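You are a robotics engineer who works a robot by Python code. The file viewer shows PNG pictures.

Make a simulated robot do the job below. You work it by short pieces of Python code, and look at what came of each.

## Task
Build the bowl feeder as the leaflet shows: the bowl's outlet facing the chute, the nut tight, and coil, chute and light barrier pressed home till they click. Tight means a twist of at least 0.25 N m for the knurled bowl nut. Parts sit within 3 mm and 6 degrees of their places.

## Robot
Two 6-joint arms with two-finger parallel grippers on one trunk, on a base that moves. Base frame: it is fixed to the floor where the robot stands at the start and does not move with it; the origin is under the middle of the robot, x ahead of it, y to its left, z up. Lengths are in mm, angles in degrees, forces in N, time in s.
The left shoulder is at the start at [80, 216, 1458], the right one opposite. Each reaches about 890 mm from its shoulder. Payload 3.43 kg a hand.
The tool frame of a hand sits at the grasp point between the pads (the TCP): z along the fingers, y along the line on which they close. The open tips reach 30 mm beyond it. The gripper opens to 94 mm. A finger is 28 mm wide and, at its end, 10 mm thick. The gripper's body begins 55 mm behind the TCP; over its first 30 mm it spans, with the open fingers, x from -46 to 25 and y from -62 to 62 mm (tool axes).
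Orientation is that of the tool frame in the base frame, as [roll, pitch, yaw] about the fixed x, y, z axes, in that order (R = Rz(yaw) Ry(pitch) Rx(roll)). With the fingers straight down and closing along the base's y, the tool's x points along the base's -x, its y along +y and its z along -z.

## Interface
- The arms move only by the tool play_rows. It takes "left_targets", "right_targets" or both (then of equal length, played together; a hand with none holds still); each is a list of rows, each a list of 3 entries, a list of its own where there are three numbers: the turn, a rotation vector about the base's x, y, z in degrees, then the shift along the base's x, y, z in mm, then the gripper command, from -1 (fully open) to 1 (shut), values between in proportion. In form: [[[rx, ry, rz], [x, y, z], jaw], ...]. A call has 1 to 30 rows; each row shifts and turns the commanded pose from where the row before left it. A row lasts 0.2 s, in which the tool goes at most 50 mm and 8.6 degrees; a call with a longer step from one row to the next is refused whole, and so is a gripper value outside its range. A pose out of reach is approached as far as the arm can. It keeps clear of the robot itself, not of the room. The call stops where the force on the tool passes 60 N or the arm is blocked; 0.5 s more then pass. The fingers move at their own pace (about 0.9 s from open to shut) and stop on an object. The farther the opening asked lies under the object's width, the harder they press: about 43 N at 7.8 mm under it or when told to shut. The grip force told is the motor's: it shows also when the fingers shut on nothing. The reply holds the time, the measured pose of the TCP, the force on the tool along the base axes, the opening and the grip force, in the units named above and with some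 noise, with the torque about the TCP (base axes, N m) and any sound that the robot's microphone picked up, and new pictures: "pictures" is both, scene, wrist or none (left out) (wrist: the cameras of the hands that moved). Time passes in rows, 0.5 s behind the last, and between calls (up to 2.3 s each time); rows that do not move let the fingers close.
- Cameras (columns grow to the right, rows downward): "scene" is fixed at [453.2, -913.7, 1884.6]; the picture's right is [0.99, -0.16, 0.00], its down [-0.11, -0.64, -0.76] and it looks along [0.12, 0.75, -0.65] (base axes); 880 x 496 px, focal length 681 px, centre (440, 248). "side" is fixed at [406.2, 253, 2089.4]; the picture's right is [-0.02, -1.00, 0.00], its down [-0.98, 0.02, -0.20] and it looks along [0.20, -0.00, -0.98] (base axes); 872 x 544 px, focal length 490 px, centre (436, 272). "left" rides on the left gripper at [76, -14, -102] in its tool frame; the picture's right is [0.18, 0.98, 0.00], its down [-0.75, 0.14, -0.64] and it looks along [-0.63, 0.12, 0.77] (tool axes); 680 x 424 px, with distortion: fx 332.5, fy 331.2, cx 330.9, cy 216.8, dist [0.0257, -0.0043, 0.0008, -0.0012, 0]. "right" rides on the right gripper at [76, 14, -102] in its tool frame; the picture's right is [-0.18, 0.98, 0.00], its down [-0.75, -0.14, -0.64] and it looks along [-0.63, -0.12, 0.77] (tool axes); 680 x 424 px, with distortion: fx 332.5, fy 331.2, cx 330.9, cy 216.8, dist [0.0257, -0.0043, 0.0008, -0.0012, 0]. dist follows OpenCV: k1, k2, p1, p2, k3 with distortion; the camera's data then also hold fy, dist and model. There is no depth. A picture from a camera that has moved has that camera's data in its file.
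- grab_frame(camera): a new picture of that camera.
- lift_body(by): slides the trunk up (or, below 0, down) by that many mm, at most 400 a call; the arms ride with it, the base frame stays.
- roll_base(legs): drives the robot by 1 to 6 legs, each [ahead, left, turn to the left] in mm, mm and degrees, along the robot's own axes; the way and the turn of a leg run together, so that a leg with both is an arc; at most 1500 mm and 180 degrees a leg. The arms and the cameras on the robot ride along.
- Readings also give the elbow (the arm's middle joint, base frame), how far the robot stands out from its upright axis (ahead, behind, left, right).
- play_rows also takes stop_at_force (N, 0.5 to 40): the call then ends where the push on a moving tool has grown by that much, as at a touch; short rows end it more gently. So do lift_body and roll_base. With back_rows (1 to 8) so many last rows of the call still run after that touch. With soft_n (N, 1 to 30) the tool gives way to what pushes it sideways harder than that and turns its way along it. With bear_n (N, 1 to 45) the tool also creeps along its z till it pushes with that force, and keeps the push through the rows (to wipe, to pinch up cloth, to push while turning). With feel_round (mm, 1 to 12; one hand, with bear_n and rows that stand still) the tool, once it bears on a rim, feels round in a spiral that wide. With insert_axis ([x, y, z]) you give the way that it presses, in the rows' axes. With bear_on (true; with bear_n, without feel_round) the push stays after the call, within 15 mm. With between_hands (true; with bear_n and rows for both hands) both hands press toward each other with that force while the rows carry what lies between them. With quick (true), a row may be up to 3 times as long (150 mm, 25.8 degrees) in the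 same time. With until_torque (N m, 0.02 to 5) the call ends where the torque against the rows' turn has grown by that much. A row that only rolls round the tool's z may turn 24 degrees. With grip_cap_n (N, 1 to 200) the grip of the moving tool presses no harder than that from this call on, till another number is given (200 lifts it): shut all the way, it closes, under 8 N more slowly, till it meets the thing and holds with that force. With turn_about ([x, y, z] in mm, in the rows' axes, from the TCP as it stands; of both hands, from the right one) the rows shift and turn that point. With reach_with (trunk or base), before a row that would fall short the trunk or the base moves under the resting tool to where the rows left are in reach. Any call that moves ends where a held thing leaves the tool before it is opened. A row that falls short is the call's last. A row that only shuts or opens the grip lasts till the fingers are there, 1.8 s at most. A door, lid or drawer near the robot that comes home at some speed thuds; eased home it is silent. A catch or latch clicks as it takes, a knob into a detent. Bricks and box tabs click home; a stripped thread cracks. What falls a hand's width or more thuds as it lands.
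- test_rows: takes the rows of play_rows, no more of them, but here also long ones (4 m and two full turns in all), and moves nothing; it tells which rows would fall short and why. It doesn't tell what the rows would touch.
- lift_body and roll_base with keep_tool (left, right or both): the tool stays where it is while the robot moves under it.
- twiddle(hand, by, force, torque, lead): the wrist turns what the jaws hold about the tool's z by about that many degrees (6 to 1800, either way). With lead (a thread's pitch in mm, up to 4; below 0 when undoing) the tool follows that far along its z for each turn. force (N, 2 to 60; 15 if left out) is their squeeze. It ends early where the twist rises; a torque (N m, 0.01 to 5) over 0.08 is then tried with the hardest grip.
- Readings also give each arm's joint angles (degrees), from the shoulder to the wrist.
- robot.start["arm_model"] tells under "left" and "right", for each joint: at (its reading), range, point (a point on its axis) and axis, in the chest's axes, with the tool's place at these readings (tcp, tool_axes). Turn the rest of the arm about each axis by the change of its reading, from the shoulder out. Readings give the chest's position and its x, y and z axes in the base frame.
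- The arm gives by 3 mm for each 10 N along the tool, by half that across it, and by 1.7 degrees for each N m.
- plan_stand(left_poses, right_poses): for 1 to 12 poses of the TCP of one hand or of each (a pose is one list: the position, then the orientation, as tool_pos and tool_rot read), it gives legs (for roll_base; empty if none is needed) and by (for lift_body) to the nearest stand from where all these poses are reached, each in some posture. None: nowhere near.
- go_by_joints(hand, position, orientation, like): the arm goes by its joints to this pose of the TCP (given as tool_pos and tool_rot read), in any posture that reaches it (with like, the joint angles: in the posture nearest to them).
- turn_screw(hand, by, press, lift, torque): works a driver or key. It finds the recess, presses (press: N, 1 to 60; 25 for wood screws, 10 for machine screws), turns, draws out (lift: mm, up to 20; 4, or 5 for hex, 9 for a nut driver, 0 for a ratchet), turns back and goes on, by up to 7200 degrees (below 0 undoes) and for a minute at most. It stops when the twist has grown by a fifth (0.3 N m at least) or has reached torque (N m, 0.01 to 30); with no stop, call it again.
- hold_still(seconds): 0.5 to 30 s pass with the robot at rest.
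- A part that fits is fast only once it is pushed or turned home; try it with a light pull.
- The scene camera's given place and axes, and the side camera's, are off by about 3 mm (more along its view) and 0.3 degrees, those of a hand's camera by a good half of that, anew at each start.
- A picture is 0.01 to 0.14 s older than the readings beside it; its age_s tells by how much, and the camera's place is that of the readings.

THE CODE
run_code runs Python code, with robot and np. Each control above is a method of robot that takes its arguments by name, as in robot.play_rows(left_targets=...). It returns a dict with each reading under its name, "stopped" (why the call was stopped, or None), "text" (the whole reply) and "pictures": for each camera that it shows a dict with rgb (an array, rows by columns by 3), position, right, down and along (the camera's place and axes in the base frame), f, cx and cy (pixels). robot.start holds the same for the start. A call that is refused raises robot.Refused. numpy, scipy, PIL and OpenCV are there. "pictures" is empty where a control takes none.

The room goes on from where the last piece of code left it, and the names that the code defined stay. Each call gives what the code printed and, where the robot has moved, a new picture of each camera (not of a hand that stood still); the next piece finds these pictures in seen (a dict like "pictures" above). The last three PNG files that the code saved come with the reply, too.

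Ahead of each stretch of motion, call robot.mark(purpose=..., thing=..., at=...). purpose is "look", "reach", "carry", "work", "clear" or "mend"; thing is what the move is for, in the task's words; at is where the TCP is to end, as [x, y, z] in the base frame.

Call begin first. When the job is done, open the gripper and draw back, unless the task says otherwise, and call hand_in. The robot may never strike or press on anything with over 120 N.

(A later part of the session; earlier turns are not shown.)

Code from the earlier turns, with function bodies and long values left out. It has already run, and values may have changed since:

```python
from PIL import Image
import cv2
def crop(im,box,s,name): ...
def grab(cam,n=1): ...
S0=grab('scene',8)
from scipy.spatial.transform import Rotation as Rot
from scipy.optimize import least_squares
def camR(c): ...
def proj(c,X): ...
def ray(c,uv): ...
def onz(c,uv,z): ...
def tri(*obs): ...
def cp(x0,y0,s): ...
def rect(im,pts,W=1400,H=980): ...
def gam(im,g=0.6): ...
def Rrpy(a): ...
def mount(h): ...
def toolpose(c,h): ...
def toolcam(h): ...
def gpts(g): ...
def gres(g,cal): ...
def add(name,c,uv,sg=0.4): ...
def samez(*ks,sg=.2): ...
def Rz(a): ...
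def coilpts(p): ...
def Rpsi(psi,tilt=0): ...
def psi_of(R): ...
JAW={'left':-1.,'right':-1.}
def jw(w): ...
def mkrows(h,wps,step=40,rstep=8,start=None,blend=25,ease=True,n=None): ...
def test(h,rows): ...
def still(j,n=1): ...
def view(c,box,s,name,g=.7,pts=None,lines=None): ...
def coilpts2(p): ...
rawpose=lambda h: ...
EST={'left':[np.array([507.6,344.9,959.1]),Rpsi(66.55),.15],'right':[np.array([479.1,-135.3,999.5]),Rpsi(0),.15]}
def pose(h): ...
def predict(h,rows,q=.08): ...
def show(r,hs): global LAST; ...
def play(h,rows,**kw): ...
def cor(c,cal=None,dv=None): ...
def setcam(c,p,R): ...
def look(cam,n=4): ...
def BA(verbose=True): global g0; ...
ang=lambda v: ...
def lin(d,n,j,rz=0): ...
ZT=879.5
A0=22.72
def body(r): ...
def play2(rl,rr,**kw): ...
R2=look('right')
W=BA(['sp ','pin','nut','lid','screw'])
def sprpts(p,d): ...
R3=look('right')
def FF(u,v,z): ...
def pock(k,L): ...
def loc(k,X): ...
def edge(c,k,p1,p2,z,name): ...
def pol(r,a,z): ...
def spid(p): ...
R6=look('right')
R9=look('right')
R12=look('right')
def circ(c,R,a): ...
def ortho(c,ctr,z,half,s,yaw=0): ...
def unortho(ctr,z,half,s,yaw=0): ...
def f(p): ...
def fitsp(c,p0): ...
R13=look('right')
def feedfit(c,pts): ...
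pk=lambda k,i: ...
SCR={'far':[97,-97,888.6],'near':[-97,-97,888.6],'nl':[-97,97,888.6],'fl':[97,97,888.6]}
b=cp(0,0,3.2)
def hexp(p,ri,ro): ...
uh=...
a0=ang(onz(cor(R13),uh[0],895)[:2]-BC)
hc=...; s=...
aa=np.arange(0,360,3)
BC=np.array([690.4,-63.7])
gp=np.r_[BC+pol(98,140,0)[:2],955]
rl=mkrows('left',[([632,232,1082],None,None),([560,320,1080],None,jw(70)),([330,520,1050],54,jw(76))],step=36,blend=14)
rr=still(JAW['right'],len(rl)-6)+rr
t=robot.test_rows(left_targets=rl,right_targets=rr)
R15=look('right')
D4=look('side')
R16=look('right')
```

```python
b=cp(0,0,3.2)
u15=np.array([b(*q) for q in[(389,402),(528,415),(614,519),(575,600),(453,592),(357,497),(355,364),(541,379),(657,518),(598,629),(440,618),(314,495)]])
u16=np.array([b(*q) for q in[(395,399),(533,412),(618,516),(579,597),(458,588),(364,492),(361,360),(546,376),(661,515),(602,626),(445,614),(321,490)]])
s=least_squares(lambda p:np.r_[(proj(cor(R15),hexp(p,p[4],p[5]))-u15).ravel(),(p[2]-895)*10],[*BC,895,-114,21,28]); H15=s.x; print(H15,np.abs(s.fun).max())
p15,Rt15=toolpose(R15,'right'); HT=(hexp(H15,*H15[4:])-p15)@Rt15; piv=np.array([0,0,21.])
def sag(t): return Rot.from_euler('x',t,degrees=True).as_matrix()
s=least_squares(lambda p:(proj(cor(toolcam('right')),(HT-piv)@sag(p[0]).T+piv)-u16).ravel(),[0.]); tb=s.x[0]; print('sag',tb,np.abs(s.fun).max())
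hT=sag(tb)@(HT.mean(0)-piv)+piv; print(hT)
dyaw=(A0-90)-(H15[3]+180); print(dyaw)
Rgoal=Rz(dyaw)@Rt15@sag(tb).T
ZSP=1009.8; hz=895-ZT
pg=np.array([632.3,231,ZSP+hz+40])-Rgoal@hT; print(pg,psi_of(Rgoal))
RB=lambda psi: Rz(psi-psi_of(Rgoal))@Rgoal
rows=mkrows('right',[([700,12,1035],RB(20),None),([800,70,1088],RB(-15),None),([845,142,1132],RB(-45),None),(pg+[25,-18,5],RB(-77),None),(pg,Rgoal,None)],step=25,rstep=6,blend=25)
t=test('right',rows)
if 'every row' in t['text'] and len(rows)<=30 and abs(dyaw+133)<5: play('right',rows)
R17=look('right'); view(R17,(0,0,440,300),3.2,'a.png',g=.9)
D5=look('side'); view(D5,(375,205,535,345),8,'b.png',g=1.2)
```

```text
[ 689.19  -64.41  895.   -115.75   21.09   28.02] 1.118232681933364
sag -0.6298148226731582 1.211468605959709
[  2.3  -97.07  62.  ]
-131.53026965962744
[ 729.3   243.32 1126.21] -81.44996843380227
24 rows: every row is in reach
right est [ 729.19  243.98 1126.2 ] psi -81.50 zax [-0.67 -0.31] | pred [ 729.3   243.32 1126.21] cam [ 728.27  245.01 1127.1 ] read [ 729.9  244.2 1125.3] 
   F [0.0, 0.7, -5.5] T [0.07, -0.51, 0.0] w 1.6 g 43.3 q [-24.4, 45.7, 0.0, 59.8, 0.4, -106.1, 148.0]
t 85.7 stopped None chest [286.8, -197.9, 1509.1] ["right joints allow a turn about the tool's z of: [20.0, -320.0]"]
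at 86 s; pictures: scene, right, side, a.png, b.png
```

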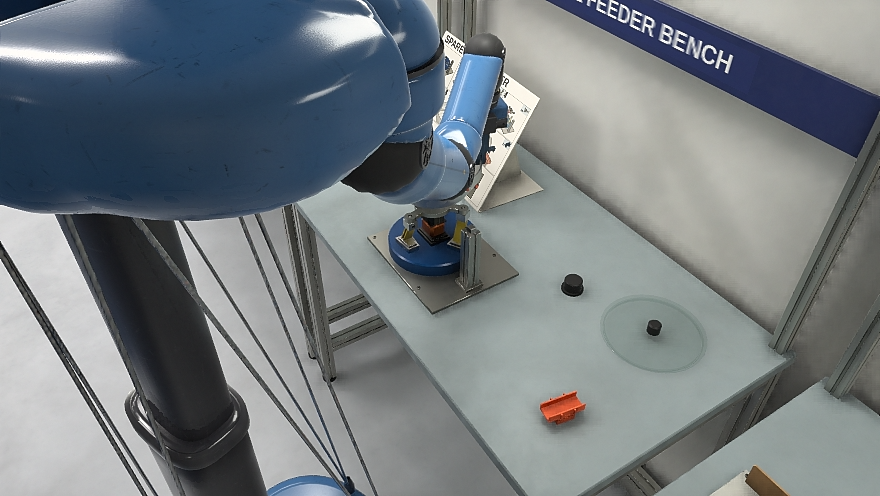

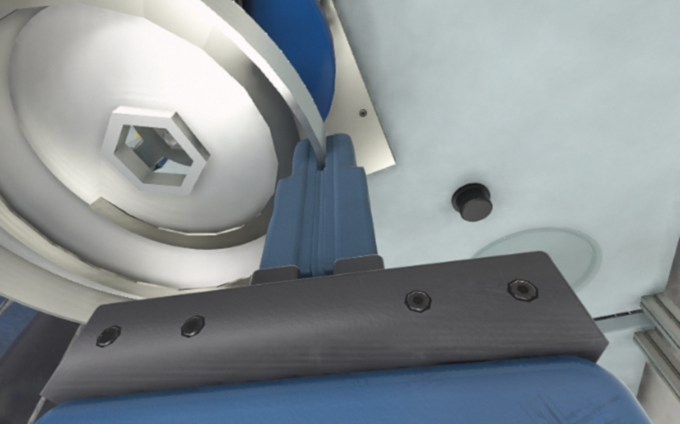

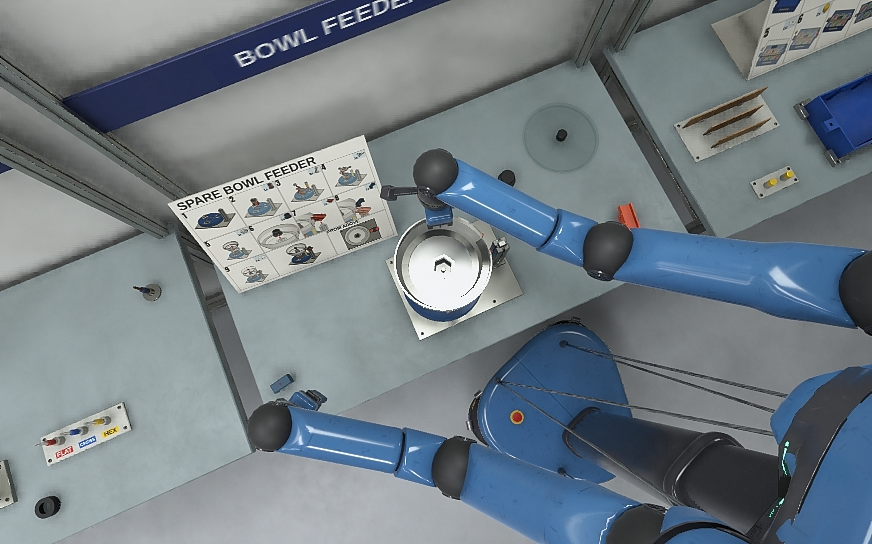

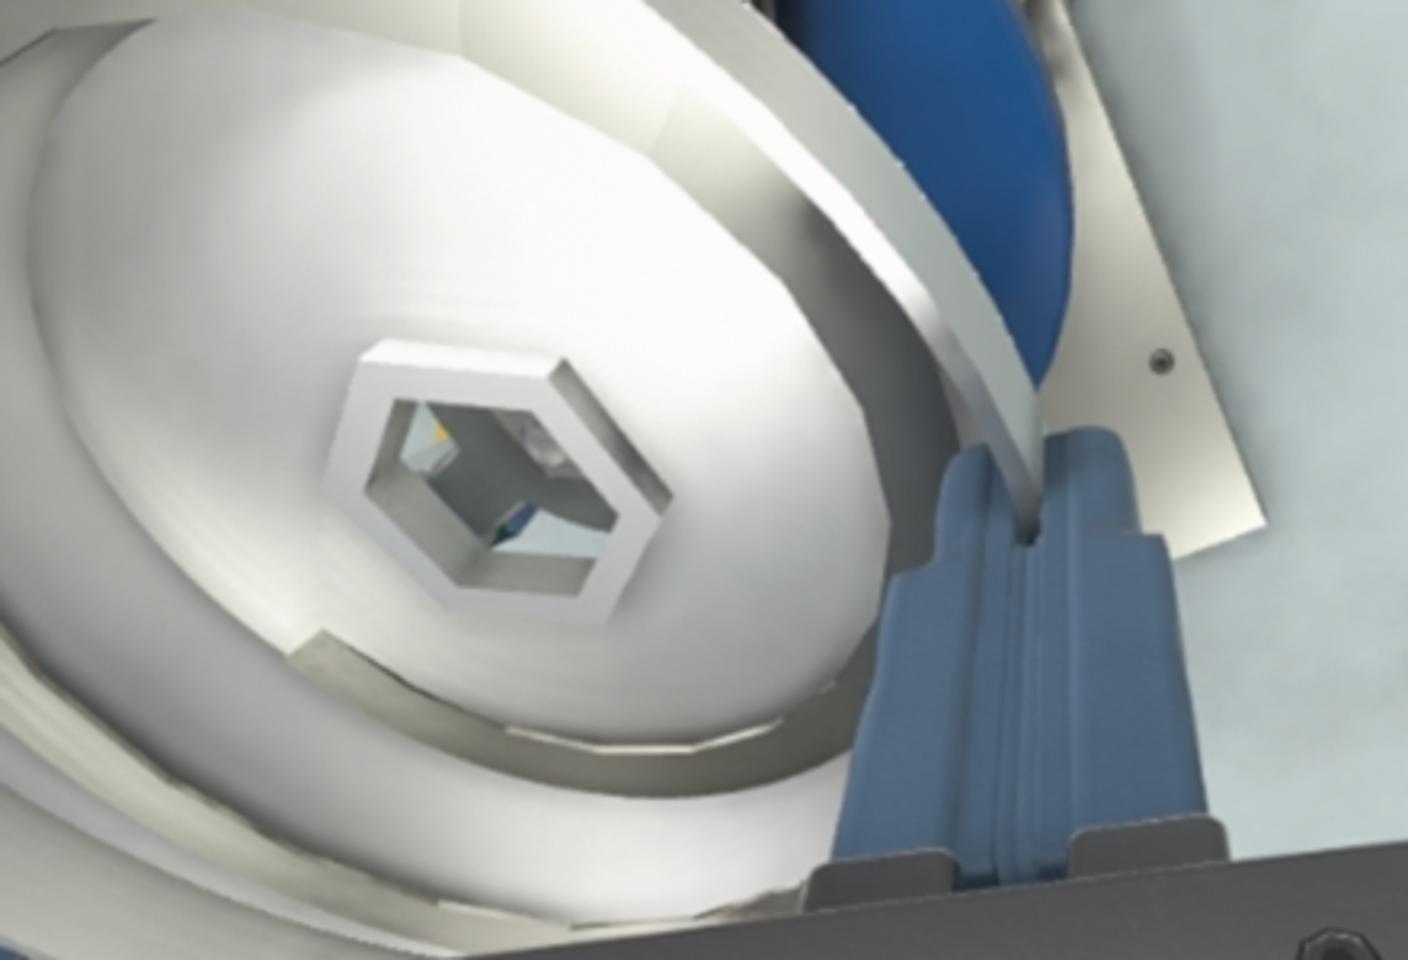

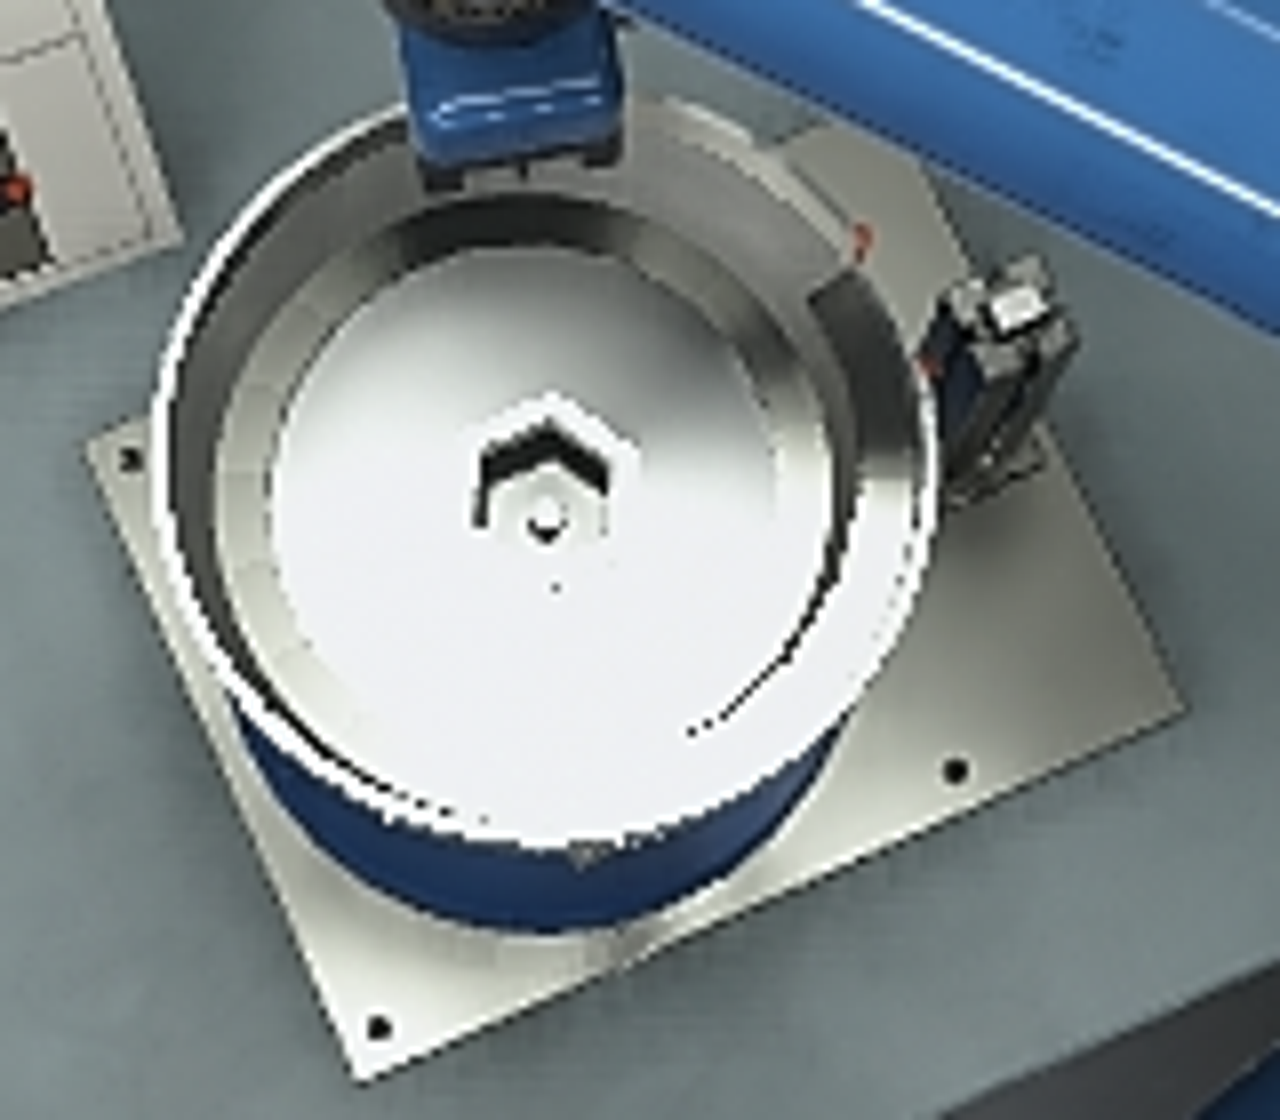

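```python
b=cp(0,0,3.2)
e1=onz(cor(R17),b(1161,361),888.6)-FF(*SCR['far']); e2=onz(cor(R17),b(1266,523),885.7)-W['plate c far']; print(e1,e2)
p,R=pose('right'); print(p+R@hT)
d=np.array([632.3,231,0])+np.clip(e1,-1.5,1.5)*.6-(p+R@hT); d[2]=-22; print(d)
play('right',lin(d,4,1))
R18=look('right'); view(R18,(90,95,220,205),10,'a.png',g=.9)
D5=look('side'); view(D5,(423,247,463,287),20,'b.png',g=2)
```

```text
[-0.17  0.07  0.  ] [ 0.05 -1.14 -0.34]
[ 632.14  231.56 1065.4 ]
[  0.06  -0.52 -22.  ]
right est [ 729.65  243.18 1103.98] psi -81.48 zax [-0.67 -0.33] | pred [ 729.25  243.45 1104.2 ] cam [ 729.46  242.94 1104.31] read [ 730.6  242.9 1103.2] 
   F [-0.2, -0.1, -5.7] T [0.07, -0.54, 0.01] w 1.6 g 42.8 q [-24.3, 44.8, 0.0, 57.7, 0.5, -103.0, 147.9]
t 87.4 stopped None chest [287.2, -196.8, 1508.3] ["right joints allow a turn about the tool's z of: [20.0, -320.0]"]
at 87 s; pictures: scene, right, side, a.png, b.png
```

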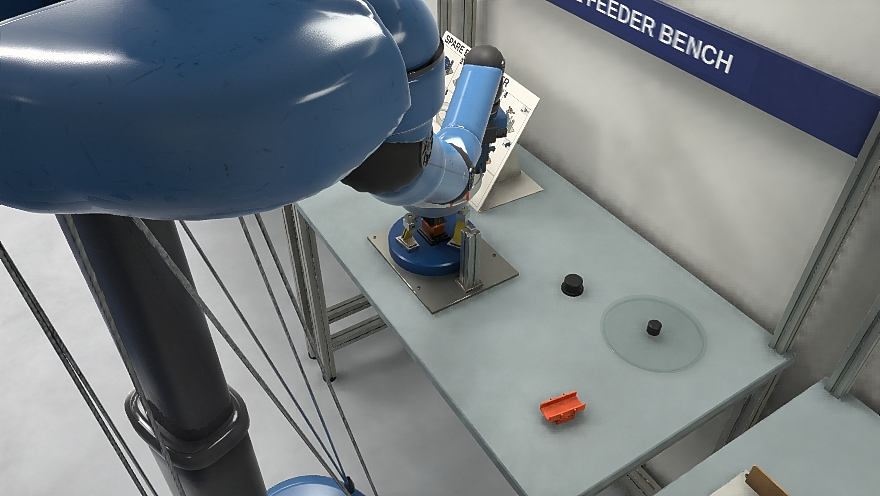

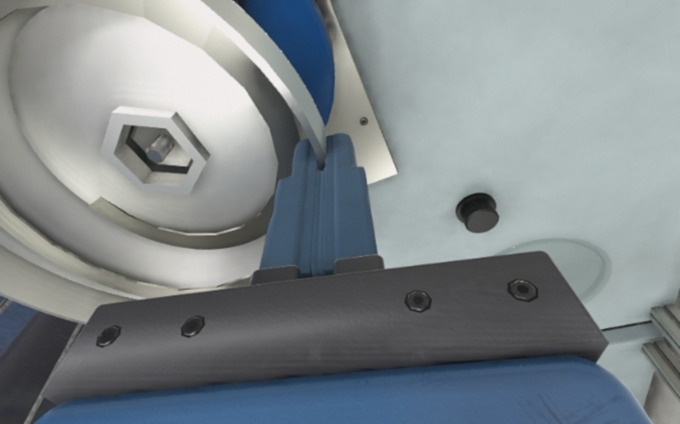

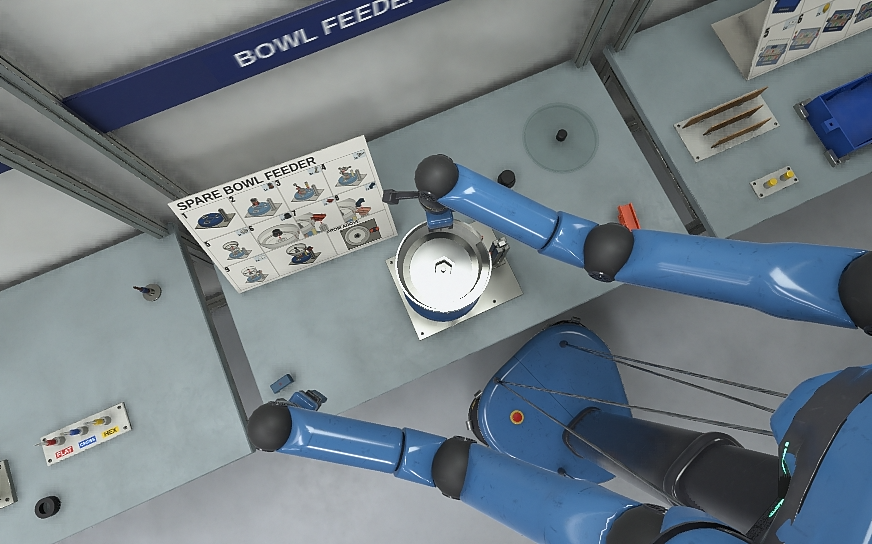

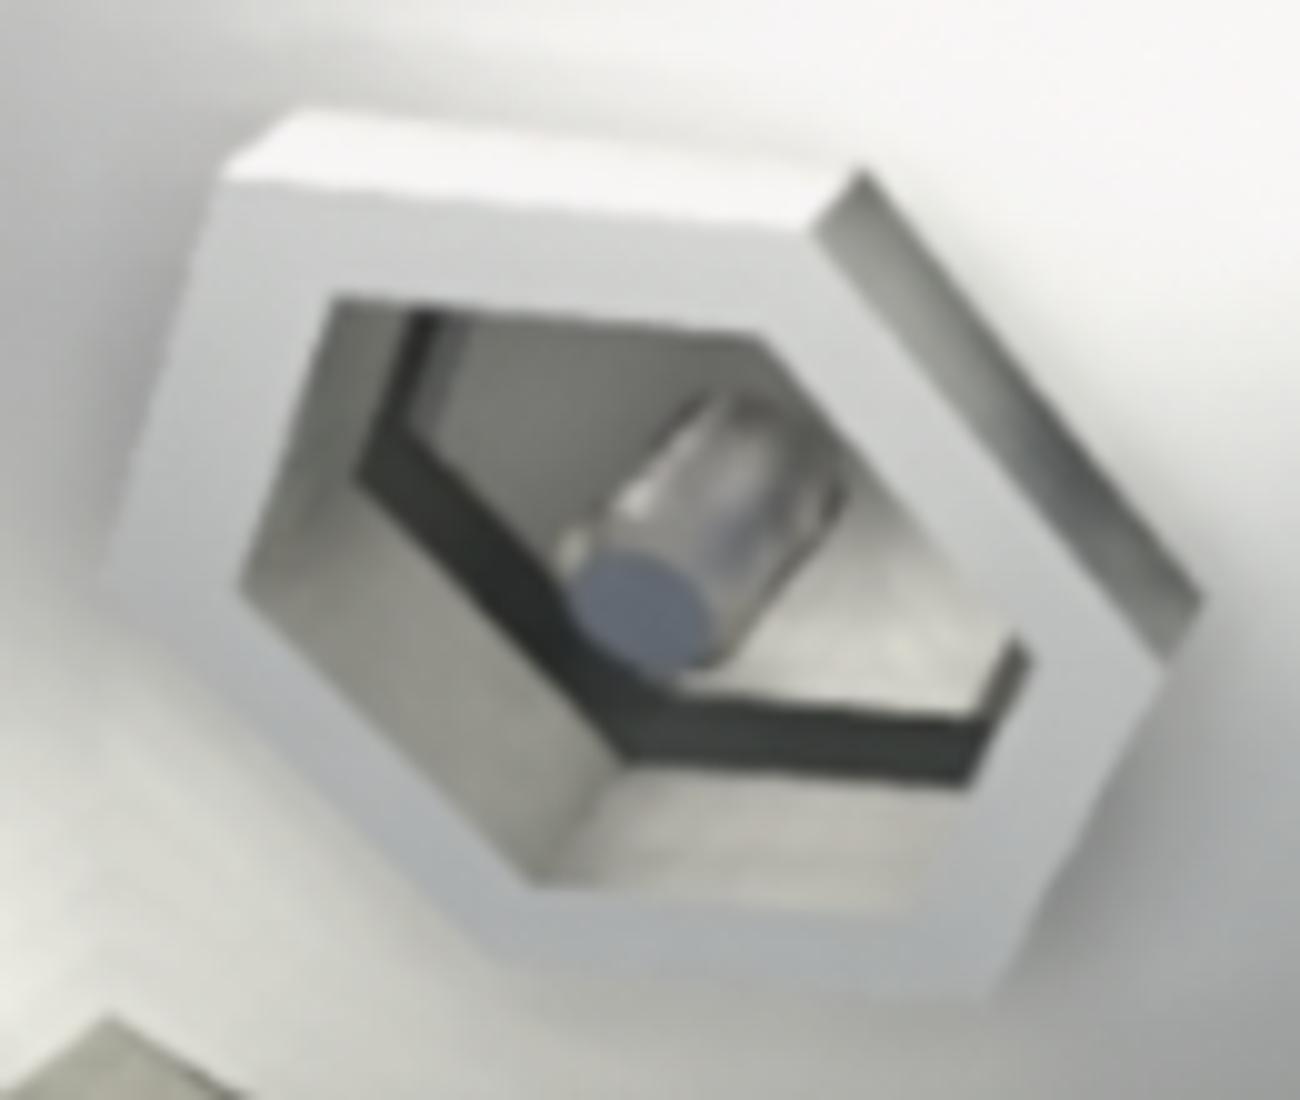

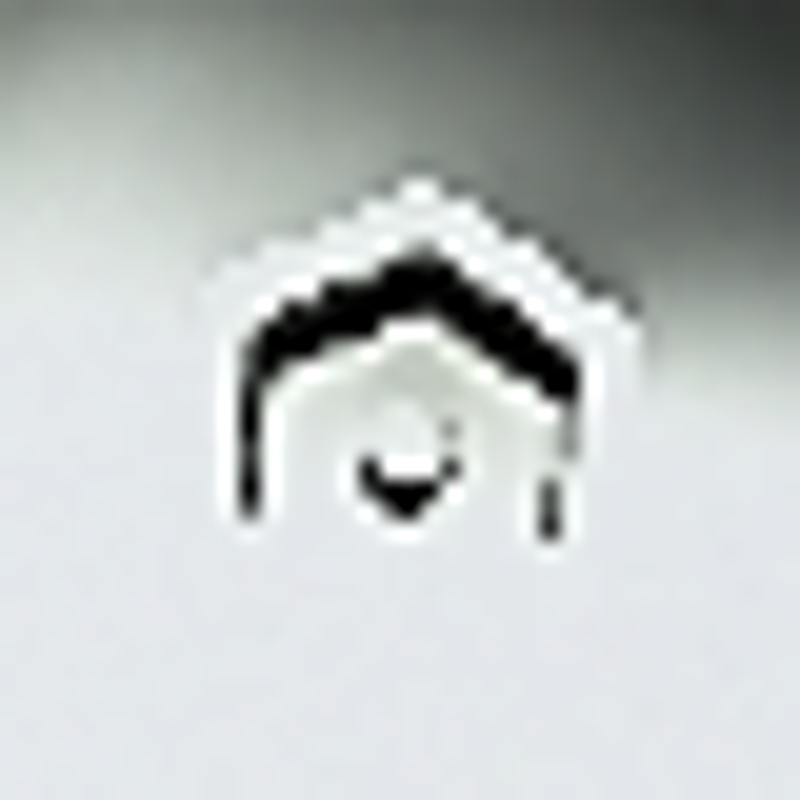

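```python
b=cp(90,95,10); c=cor(R18); p,R=pose('right'); hcw=p+R@hT; print('hex hole',hcw)
for dz in (-.8,0):
    st_=onz(c,b(640,612),ZSP+31.4+dz); v=[onz(c,b(*q),ZSP+13.7+dz) for q in[(432,455),(975,720)]]
    print('stud',st_,'boss',v,ang(v[1]-v[0]),np.linalg.norm(v[1]-v[0]), (v[0]+v[1])/2+pol(9.3,ang(v[1]-v[0])+90,0))
v=[onz(c,b(*q),hcw[2]-15.5) for q in[(352,478),(625,762),(965,790)]]; print(v,ang(v[1]-v[0]),ang(v[2]-v[1]),v[1]+pol(21.1,52.7,0))
```

```text
hex hole [ 632.59  230.73 1043.19]
stud [ 631.16  230.07 1040.4 ] boss [array([ 611.72,  231.01, 1022.7 ]), array([ 638.  ,  211.94, 1022.7 ])] -35.970691656332264 32.475796464204144 [ 630.32  229.   1022.7 ]
stud [ 631.67  230.52 1041.2 ] boss [array([ 612.26,  231.41, 1023.5 ]), array([ 638.43,  212.42, 1023.5 ])] -35.97069165633231 32.332036962859945 [ 630.81  229.44 1023.5 ]
[array([ 609.87,  232.16, 1027.69]), array([ 618.11,  212.5 , 1027.69]), array([ 638.43,  209.91, 1027.69])] -67.26759070493185 -7.259424530917388 [ 630.9   229.28 1027.69]
at 87 s; pictures: none, as the robot has not moved
```

```python
r=play('right',lin([-.7,.5,-2],1,1,.35)+lin([0,0,-18],7,1),stop_at_force=8)
R19=look('right'); view(R19,(90,95,220,205),10,'a.png',g=.9)
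```

```text
right est [ 728.86  243.58 1084.76] psi -81.10 zax [-0.68 -0.22] | pred [ 728.95  243.68 1083.98] cam [ 729.45  243.38 1085.72] read [ 728.1  243.6 1085.3] 
   F [-0.3, 0.5, -2.6] T [-0.03, -0.5, 0.06] w 1.6 g 42.5 q [-24.4, 44.4, 0.0, 54.9, 0.6, -99.7, 147.5]
t 89.3 stopped None chest [287.0, -197.1, 1508.4] ["right joints allow a turn about the tool's z of: [20.0, -320.0]"]
at 89 s; pictures: scene, right, side, a.png
```

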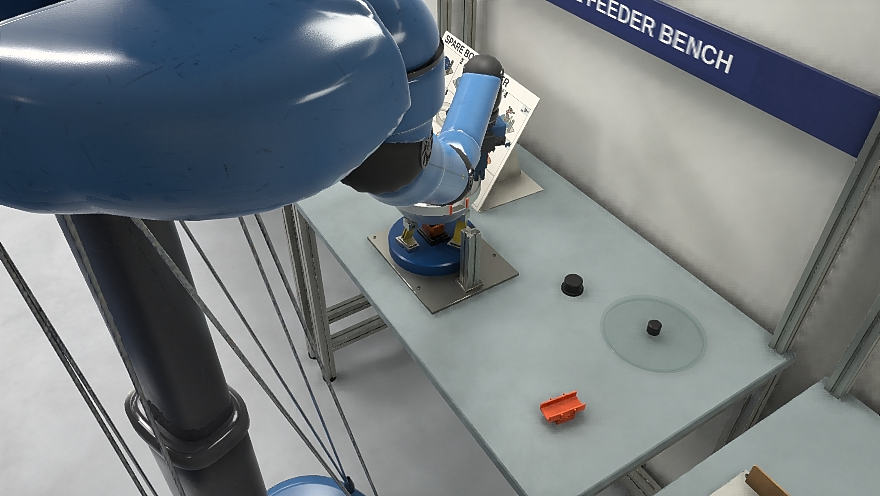

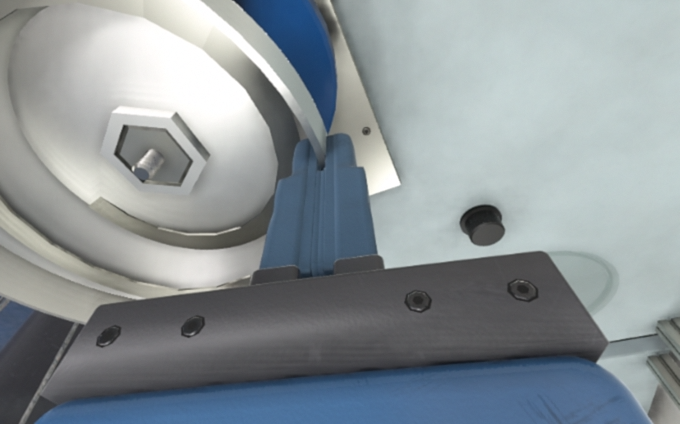

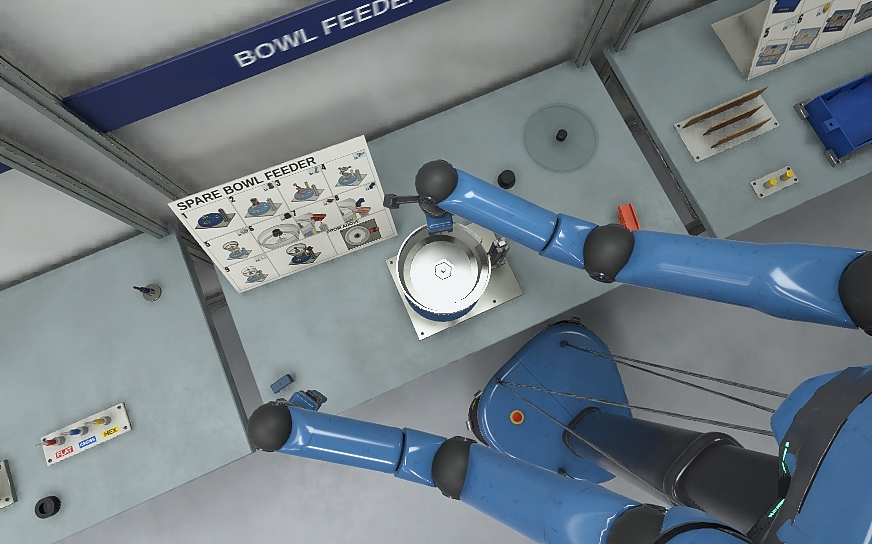

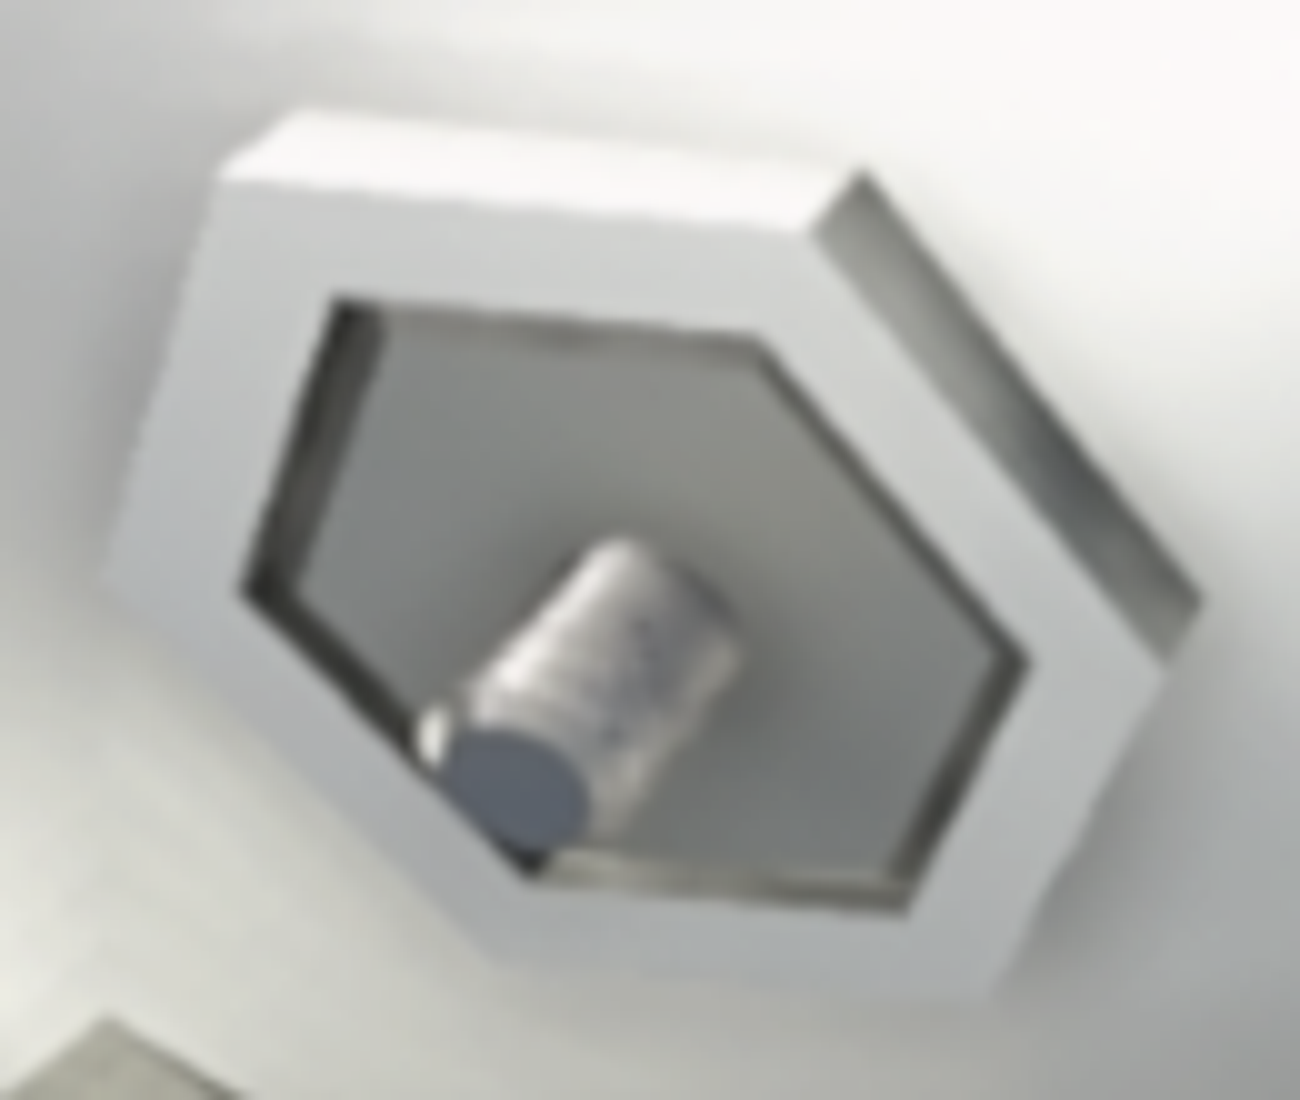

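```python
S4=look('scene'); D6=look('side')
ims=[gam(ortho(c,[898,57],907.4,32,7),.5) for c in (R2,R3,R6,R9,R12,R19)]
for im in ims: cv2.circle(im,(224,224),int(18*7),(255,0,255),1,cv2.LINE_AA)
Image.fromarray(np.vstack([np.hstack(ims[:3]),np.hstack(ims[3:])])).save('a.png')
view(R6,(25,90,150,195),9,'b.png',g=.5)
```

```text
at 89 s; pictures: a.png, b.png
```

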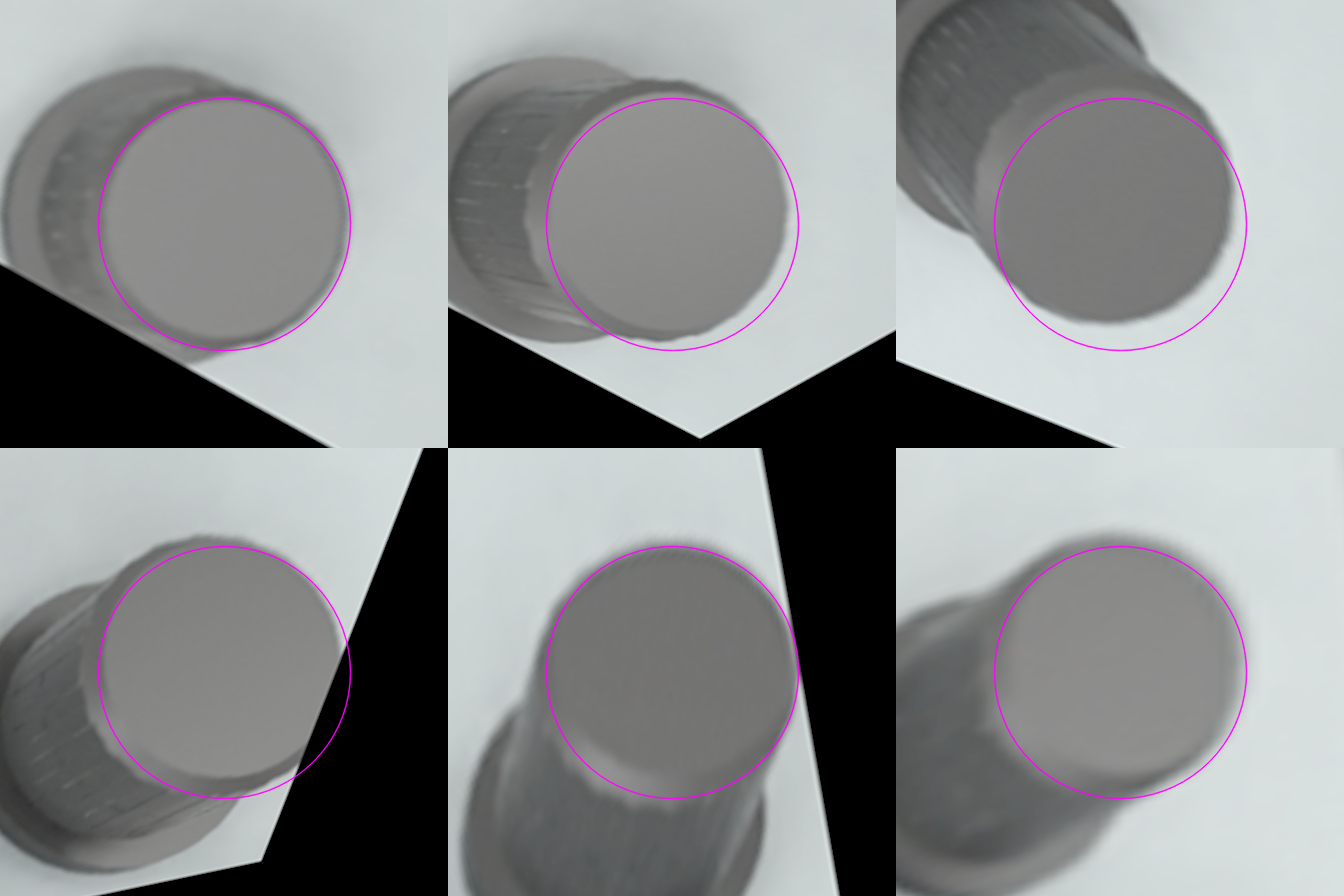

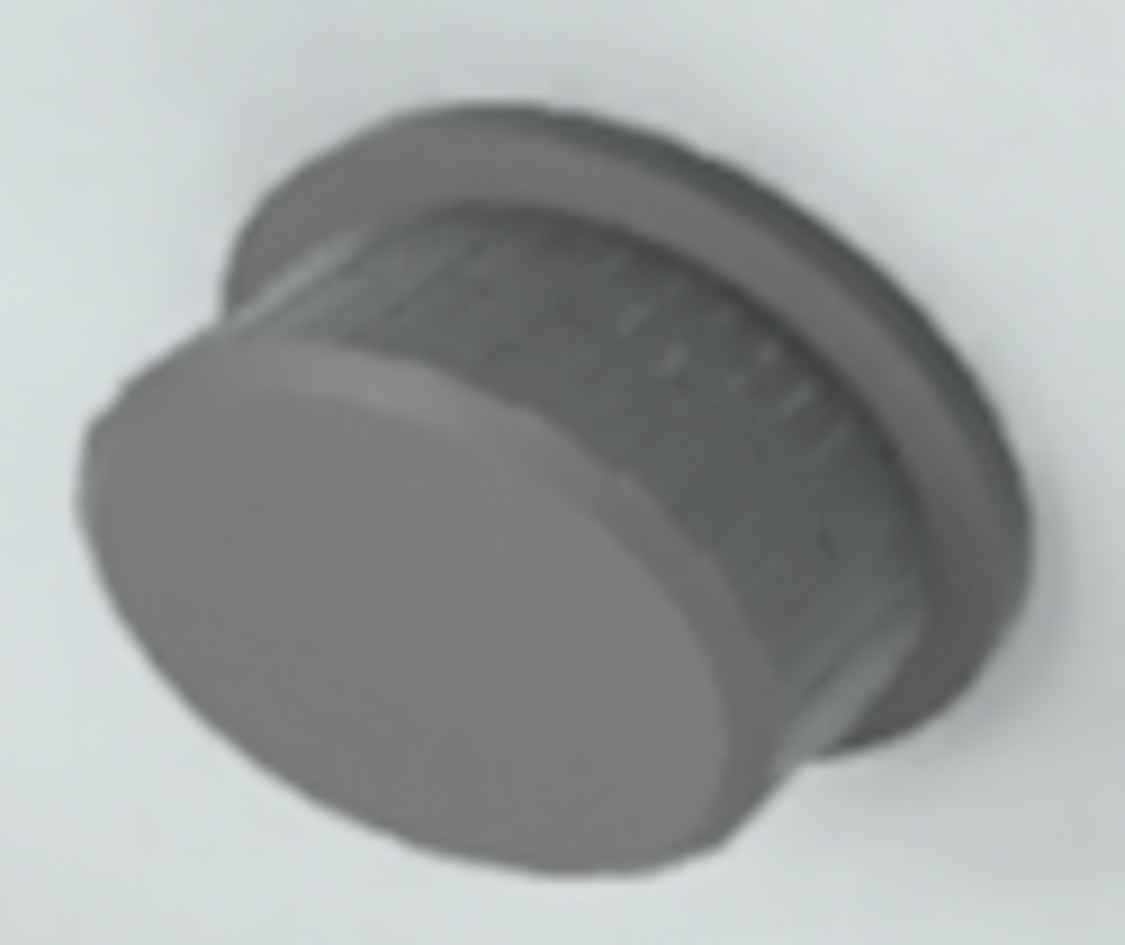

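```python
robot.mark(purpose='clear',thing='bowl',at=[729,243,1118])
play('right',still(jw(16)))
R20=look('right')
rr=mkrows('right',[([729.5,243.5,1122],None,None),([790,200,1112],-60,jw(30)),([899.1,57.6,975],20,jw(60)),([899.1,57.6,918],None,None)],step=32,blend=14)
test('right',rr)
robot.mark(purpose='reach',thing='bowl nut',at=[899,57.6,918])
play('right',rr)
R21=look('right'); view(R21,(230,60,450,250),6,'a.png',g=.6,lines=[circ([899.1,57.6,906],16.5,aa),circ([899.1,57.6,882.5],23,aa)])
S4=look('scene'); D6=look('side'); view(S4,(360,120,530,320),6,'b.png',g=1);  view(D6,(375,205,535,345),8,'c.png',g=1.6)
```

```text
right est [ 728.59  243.45 1084.02] psi -81.05 zax [-0.71 -0.23] | pred [ 728.86  243.58 1084.76] cam [ 728.45  243.86 1083.53] read [ 728.2  242.8 1083.1] 
   F [0.4, 0.3, 0.3] T [0.0, 0.0, 0.01] w 15.9 g 0.0 q [-24.4, 44.4, 0.0, 54.6, 0.6, -99.5, 147.4]
t 90.7 stopped None chest [286.7, -198.0, 1508.3] ["right joints allow a turn about the tool's z of: [20.0, -320.0]"]
17 rows: every row is in reach
right est [898.6   57.14 917.6 ] psi 19.95 zax [ 0.03 -0.2 ] | pred [899.1  57.6 918. ] cam [897.94  56.3  917.63] read [898.3  57.1 916.8] 
   F [-0.2, -0.1, 0.9] T [-0.01, -0.03, 0.0] w 61.0 g 0.0 q [0.2, 37.8, 0.0, 36.4, -0.3, -74.4, 21.8]
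t 94.7 stopped None chest [286.7, -198.3, 1508.3] ["right joints allow a turn about the tool's z of: [150.0, -190.0]"]
at 95 s; pictures: scene, right, side, a.png, b.png, c.png
```

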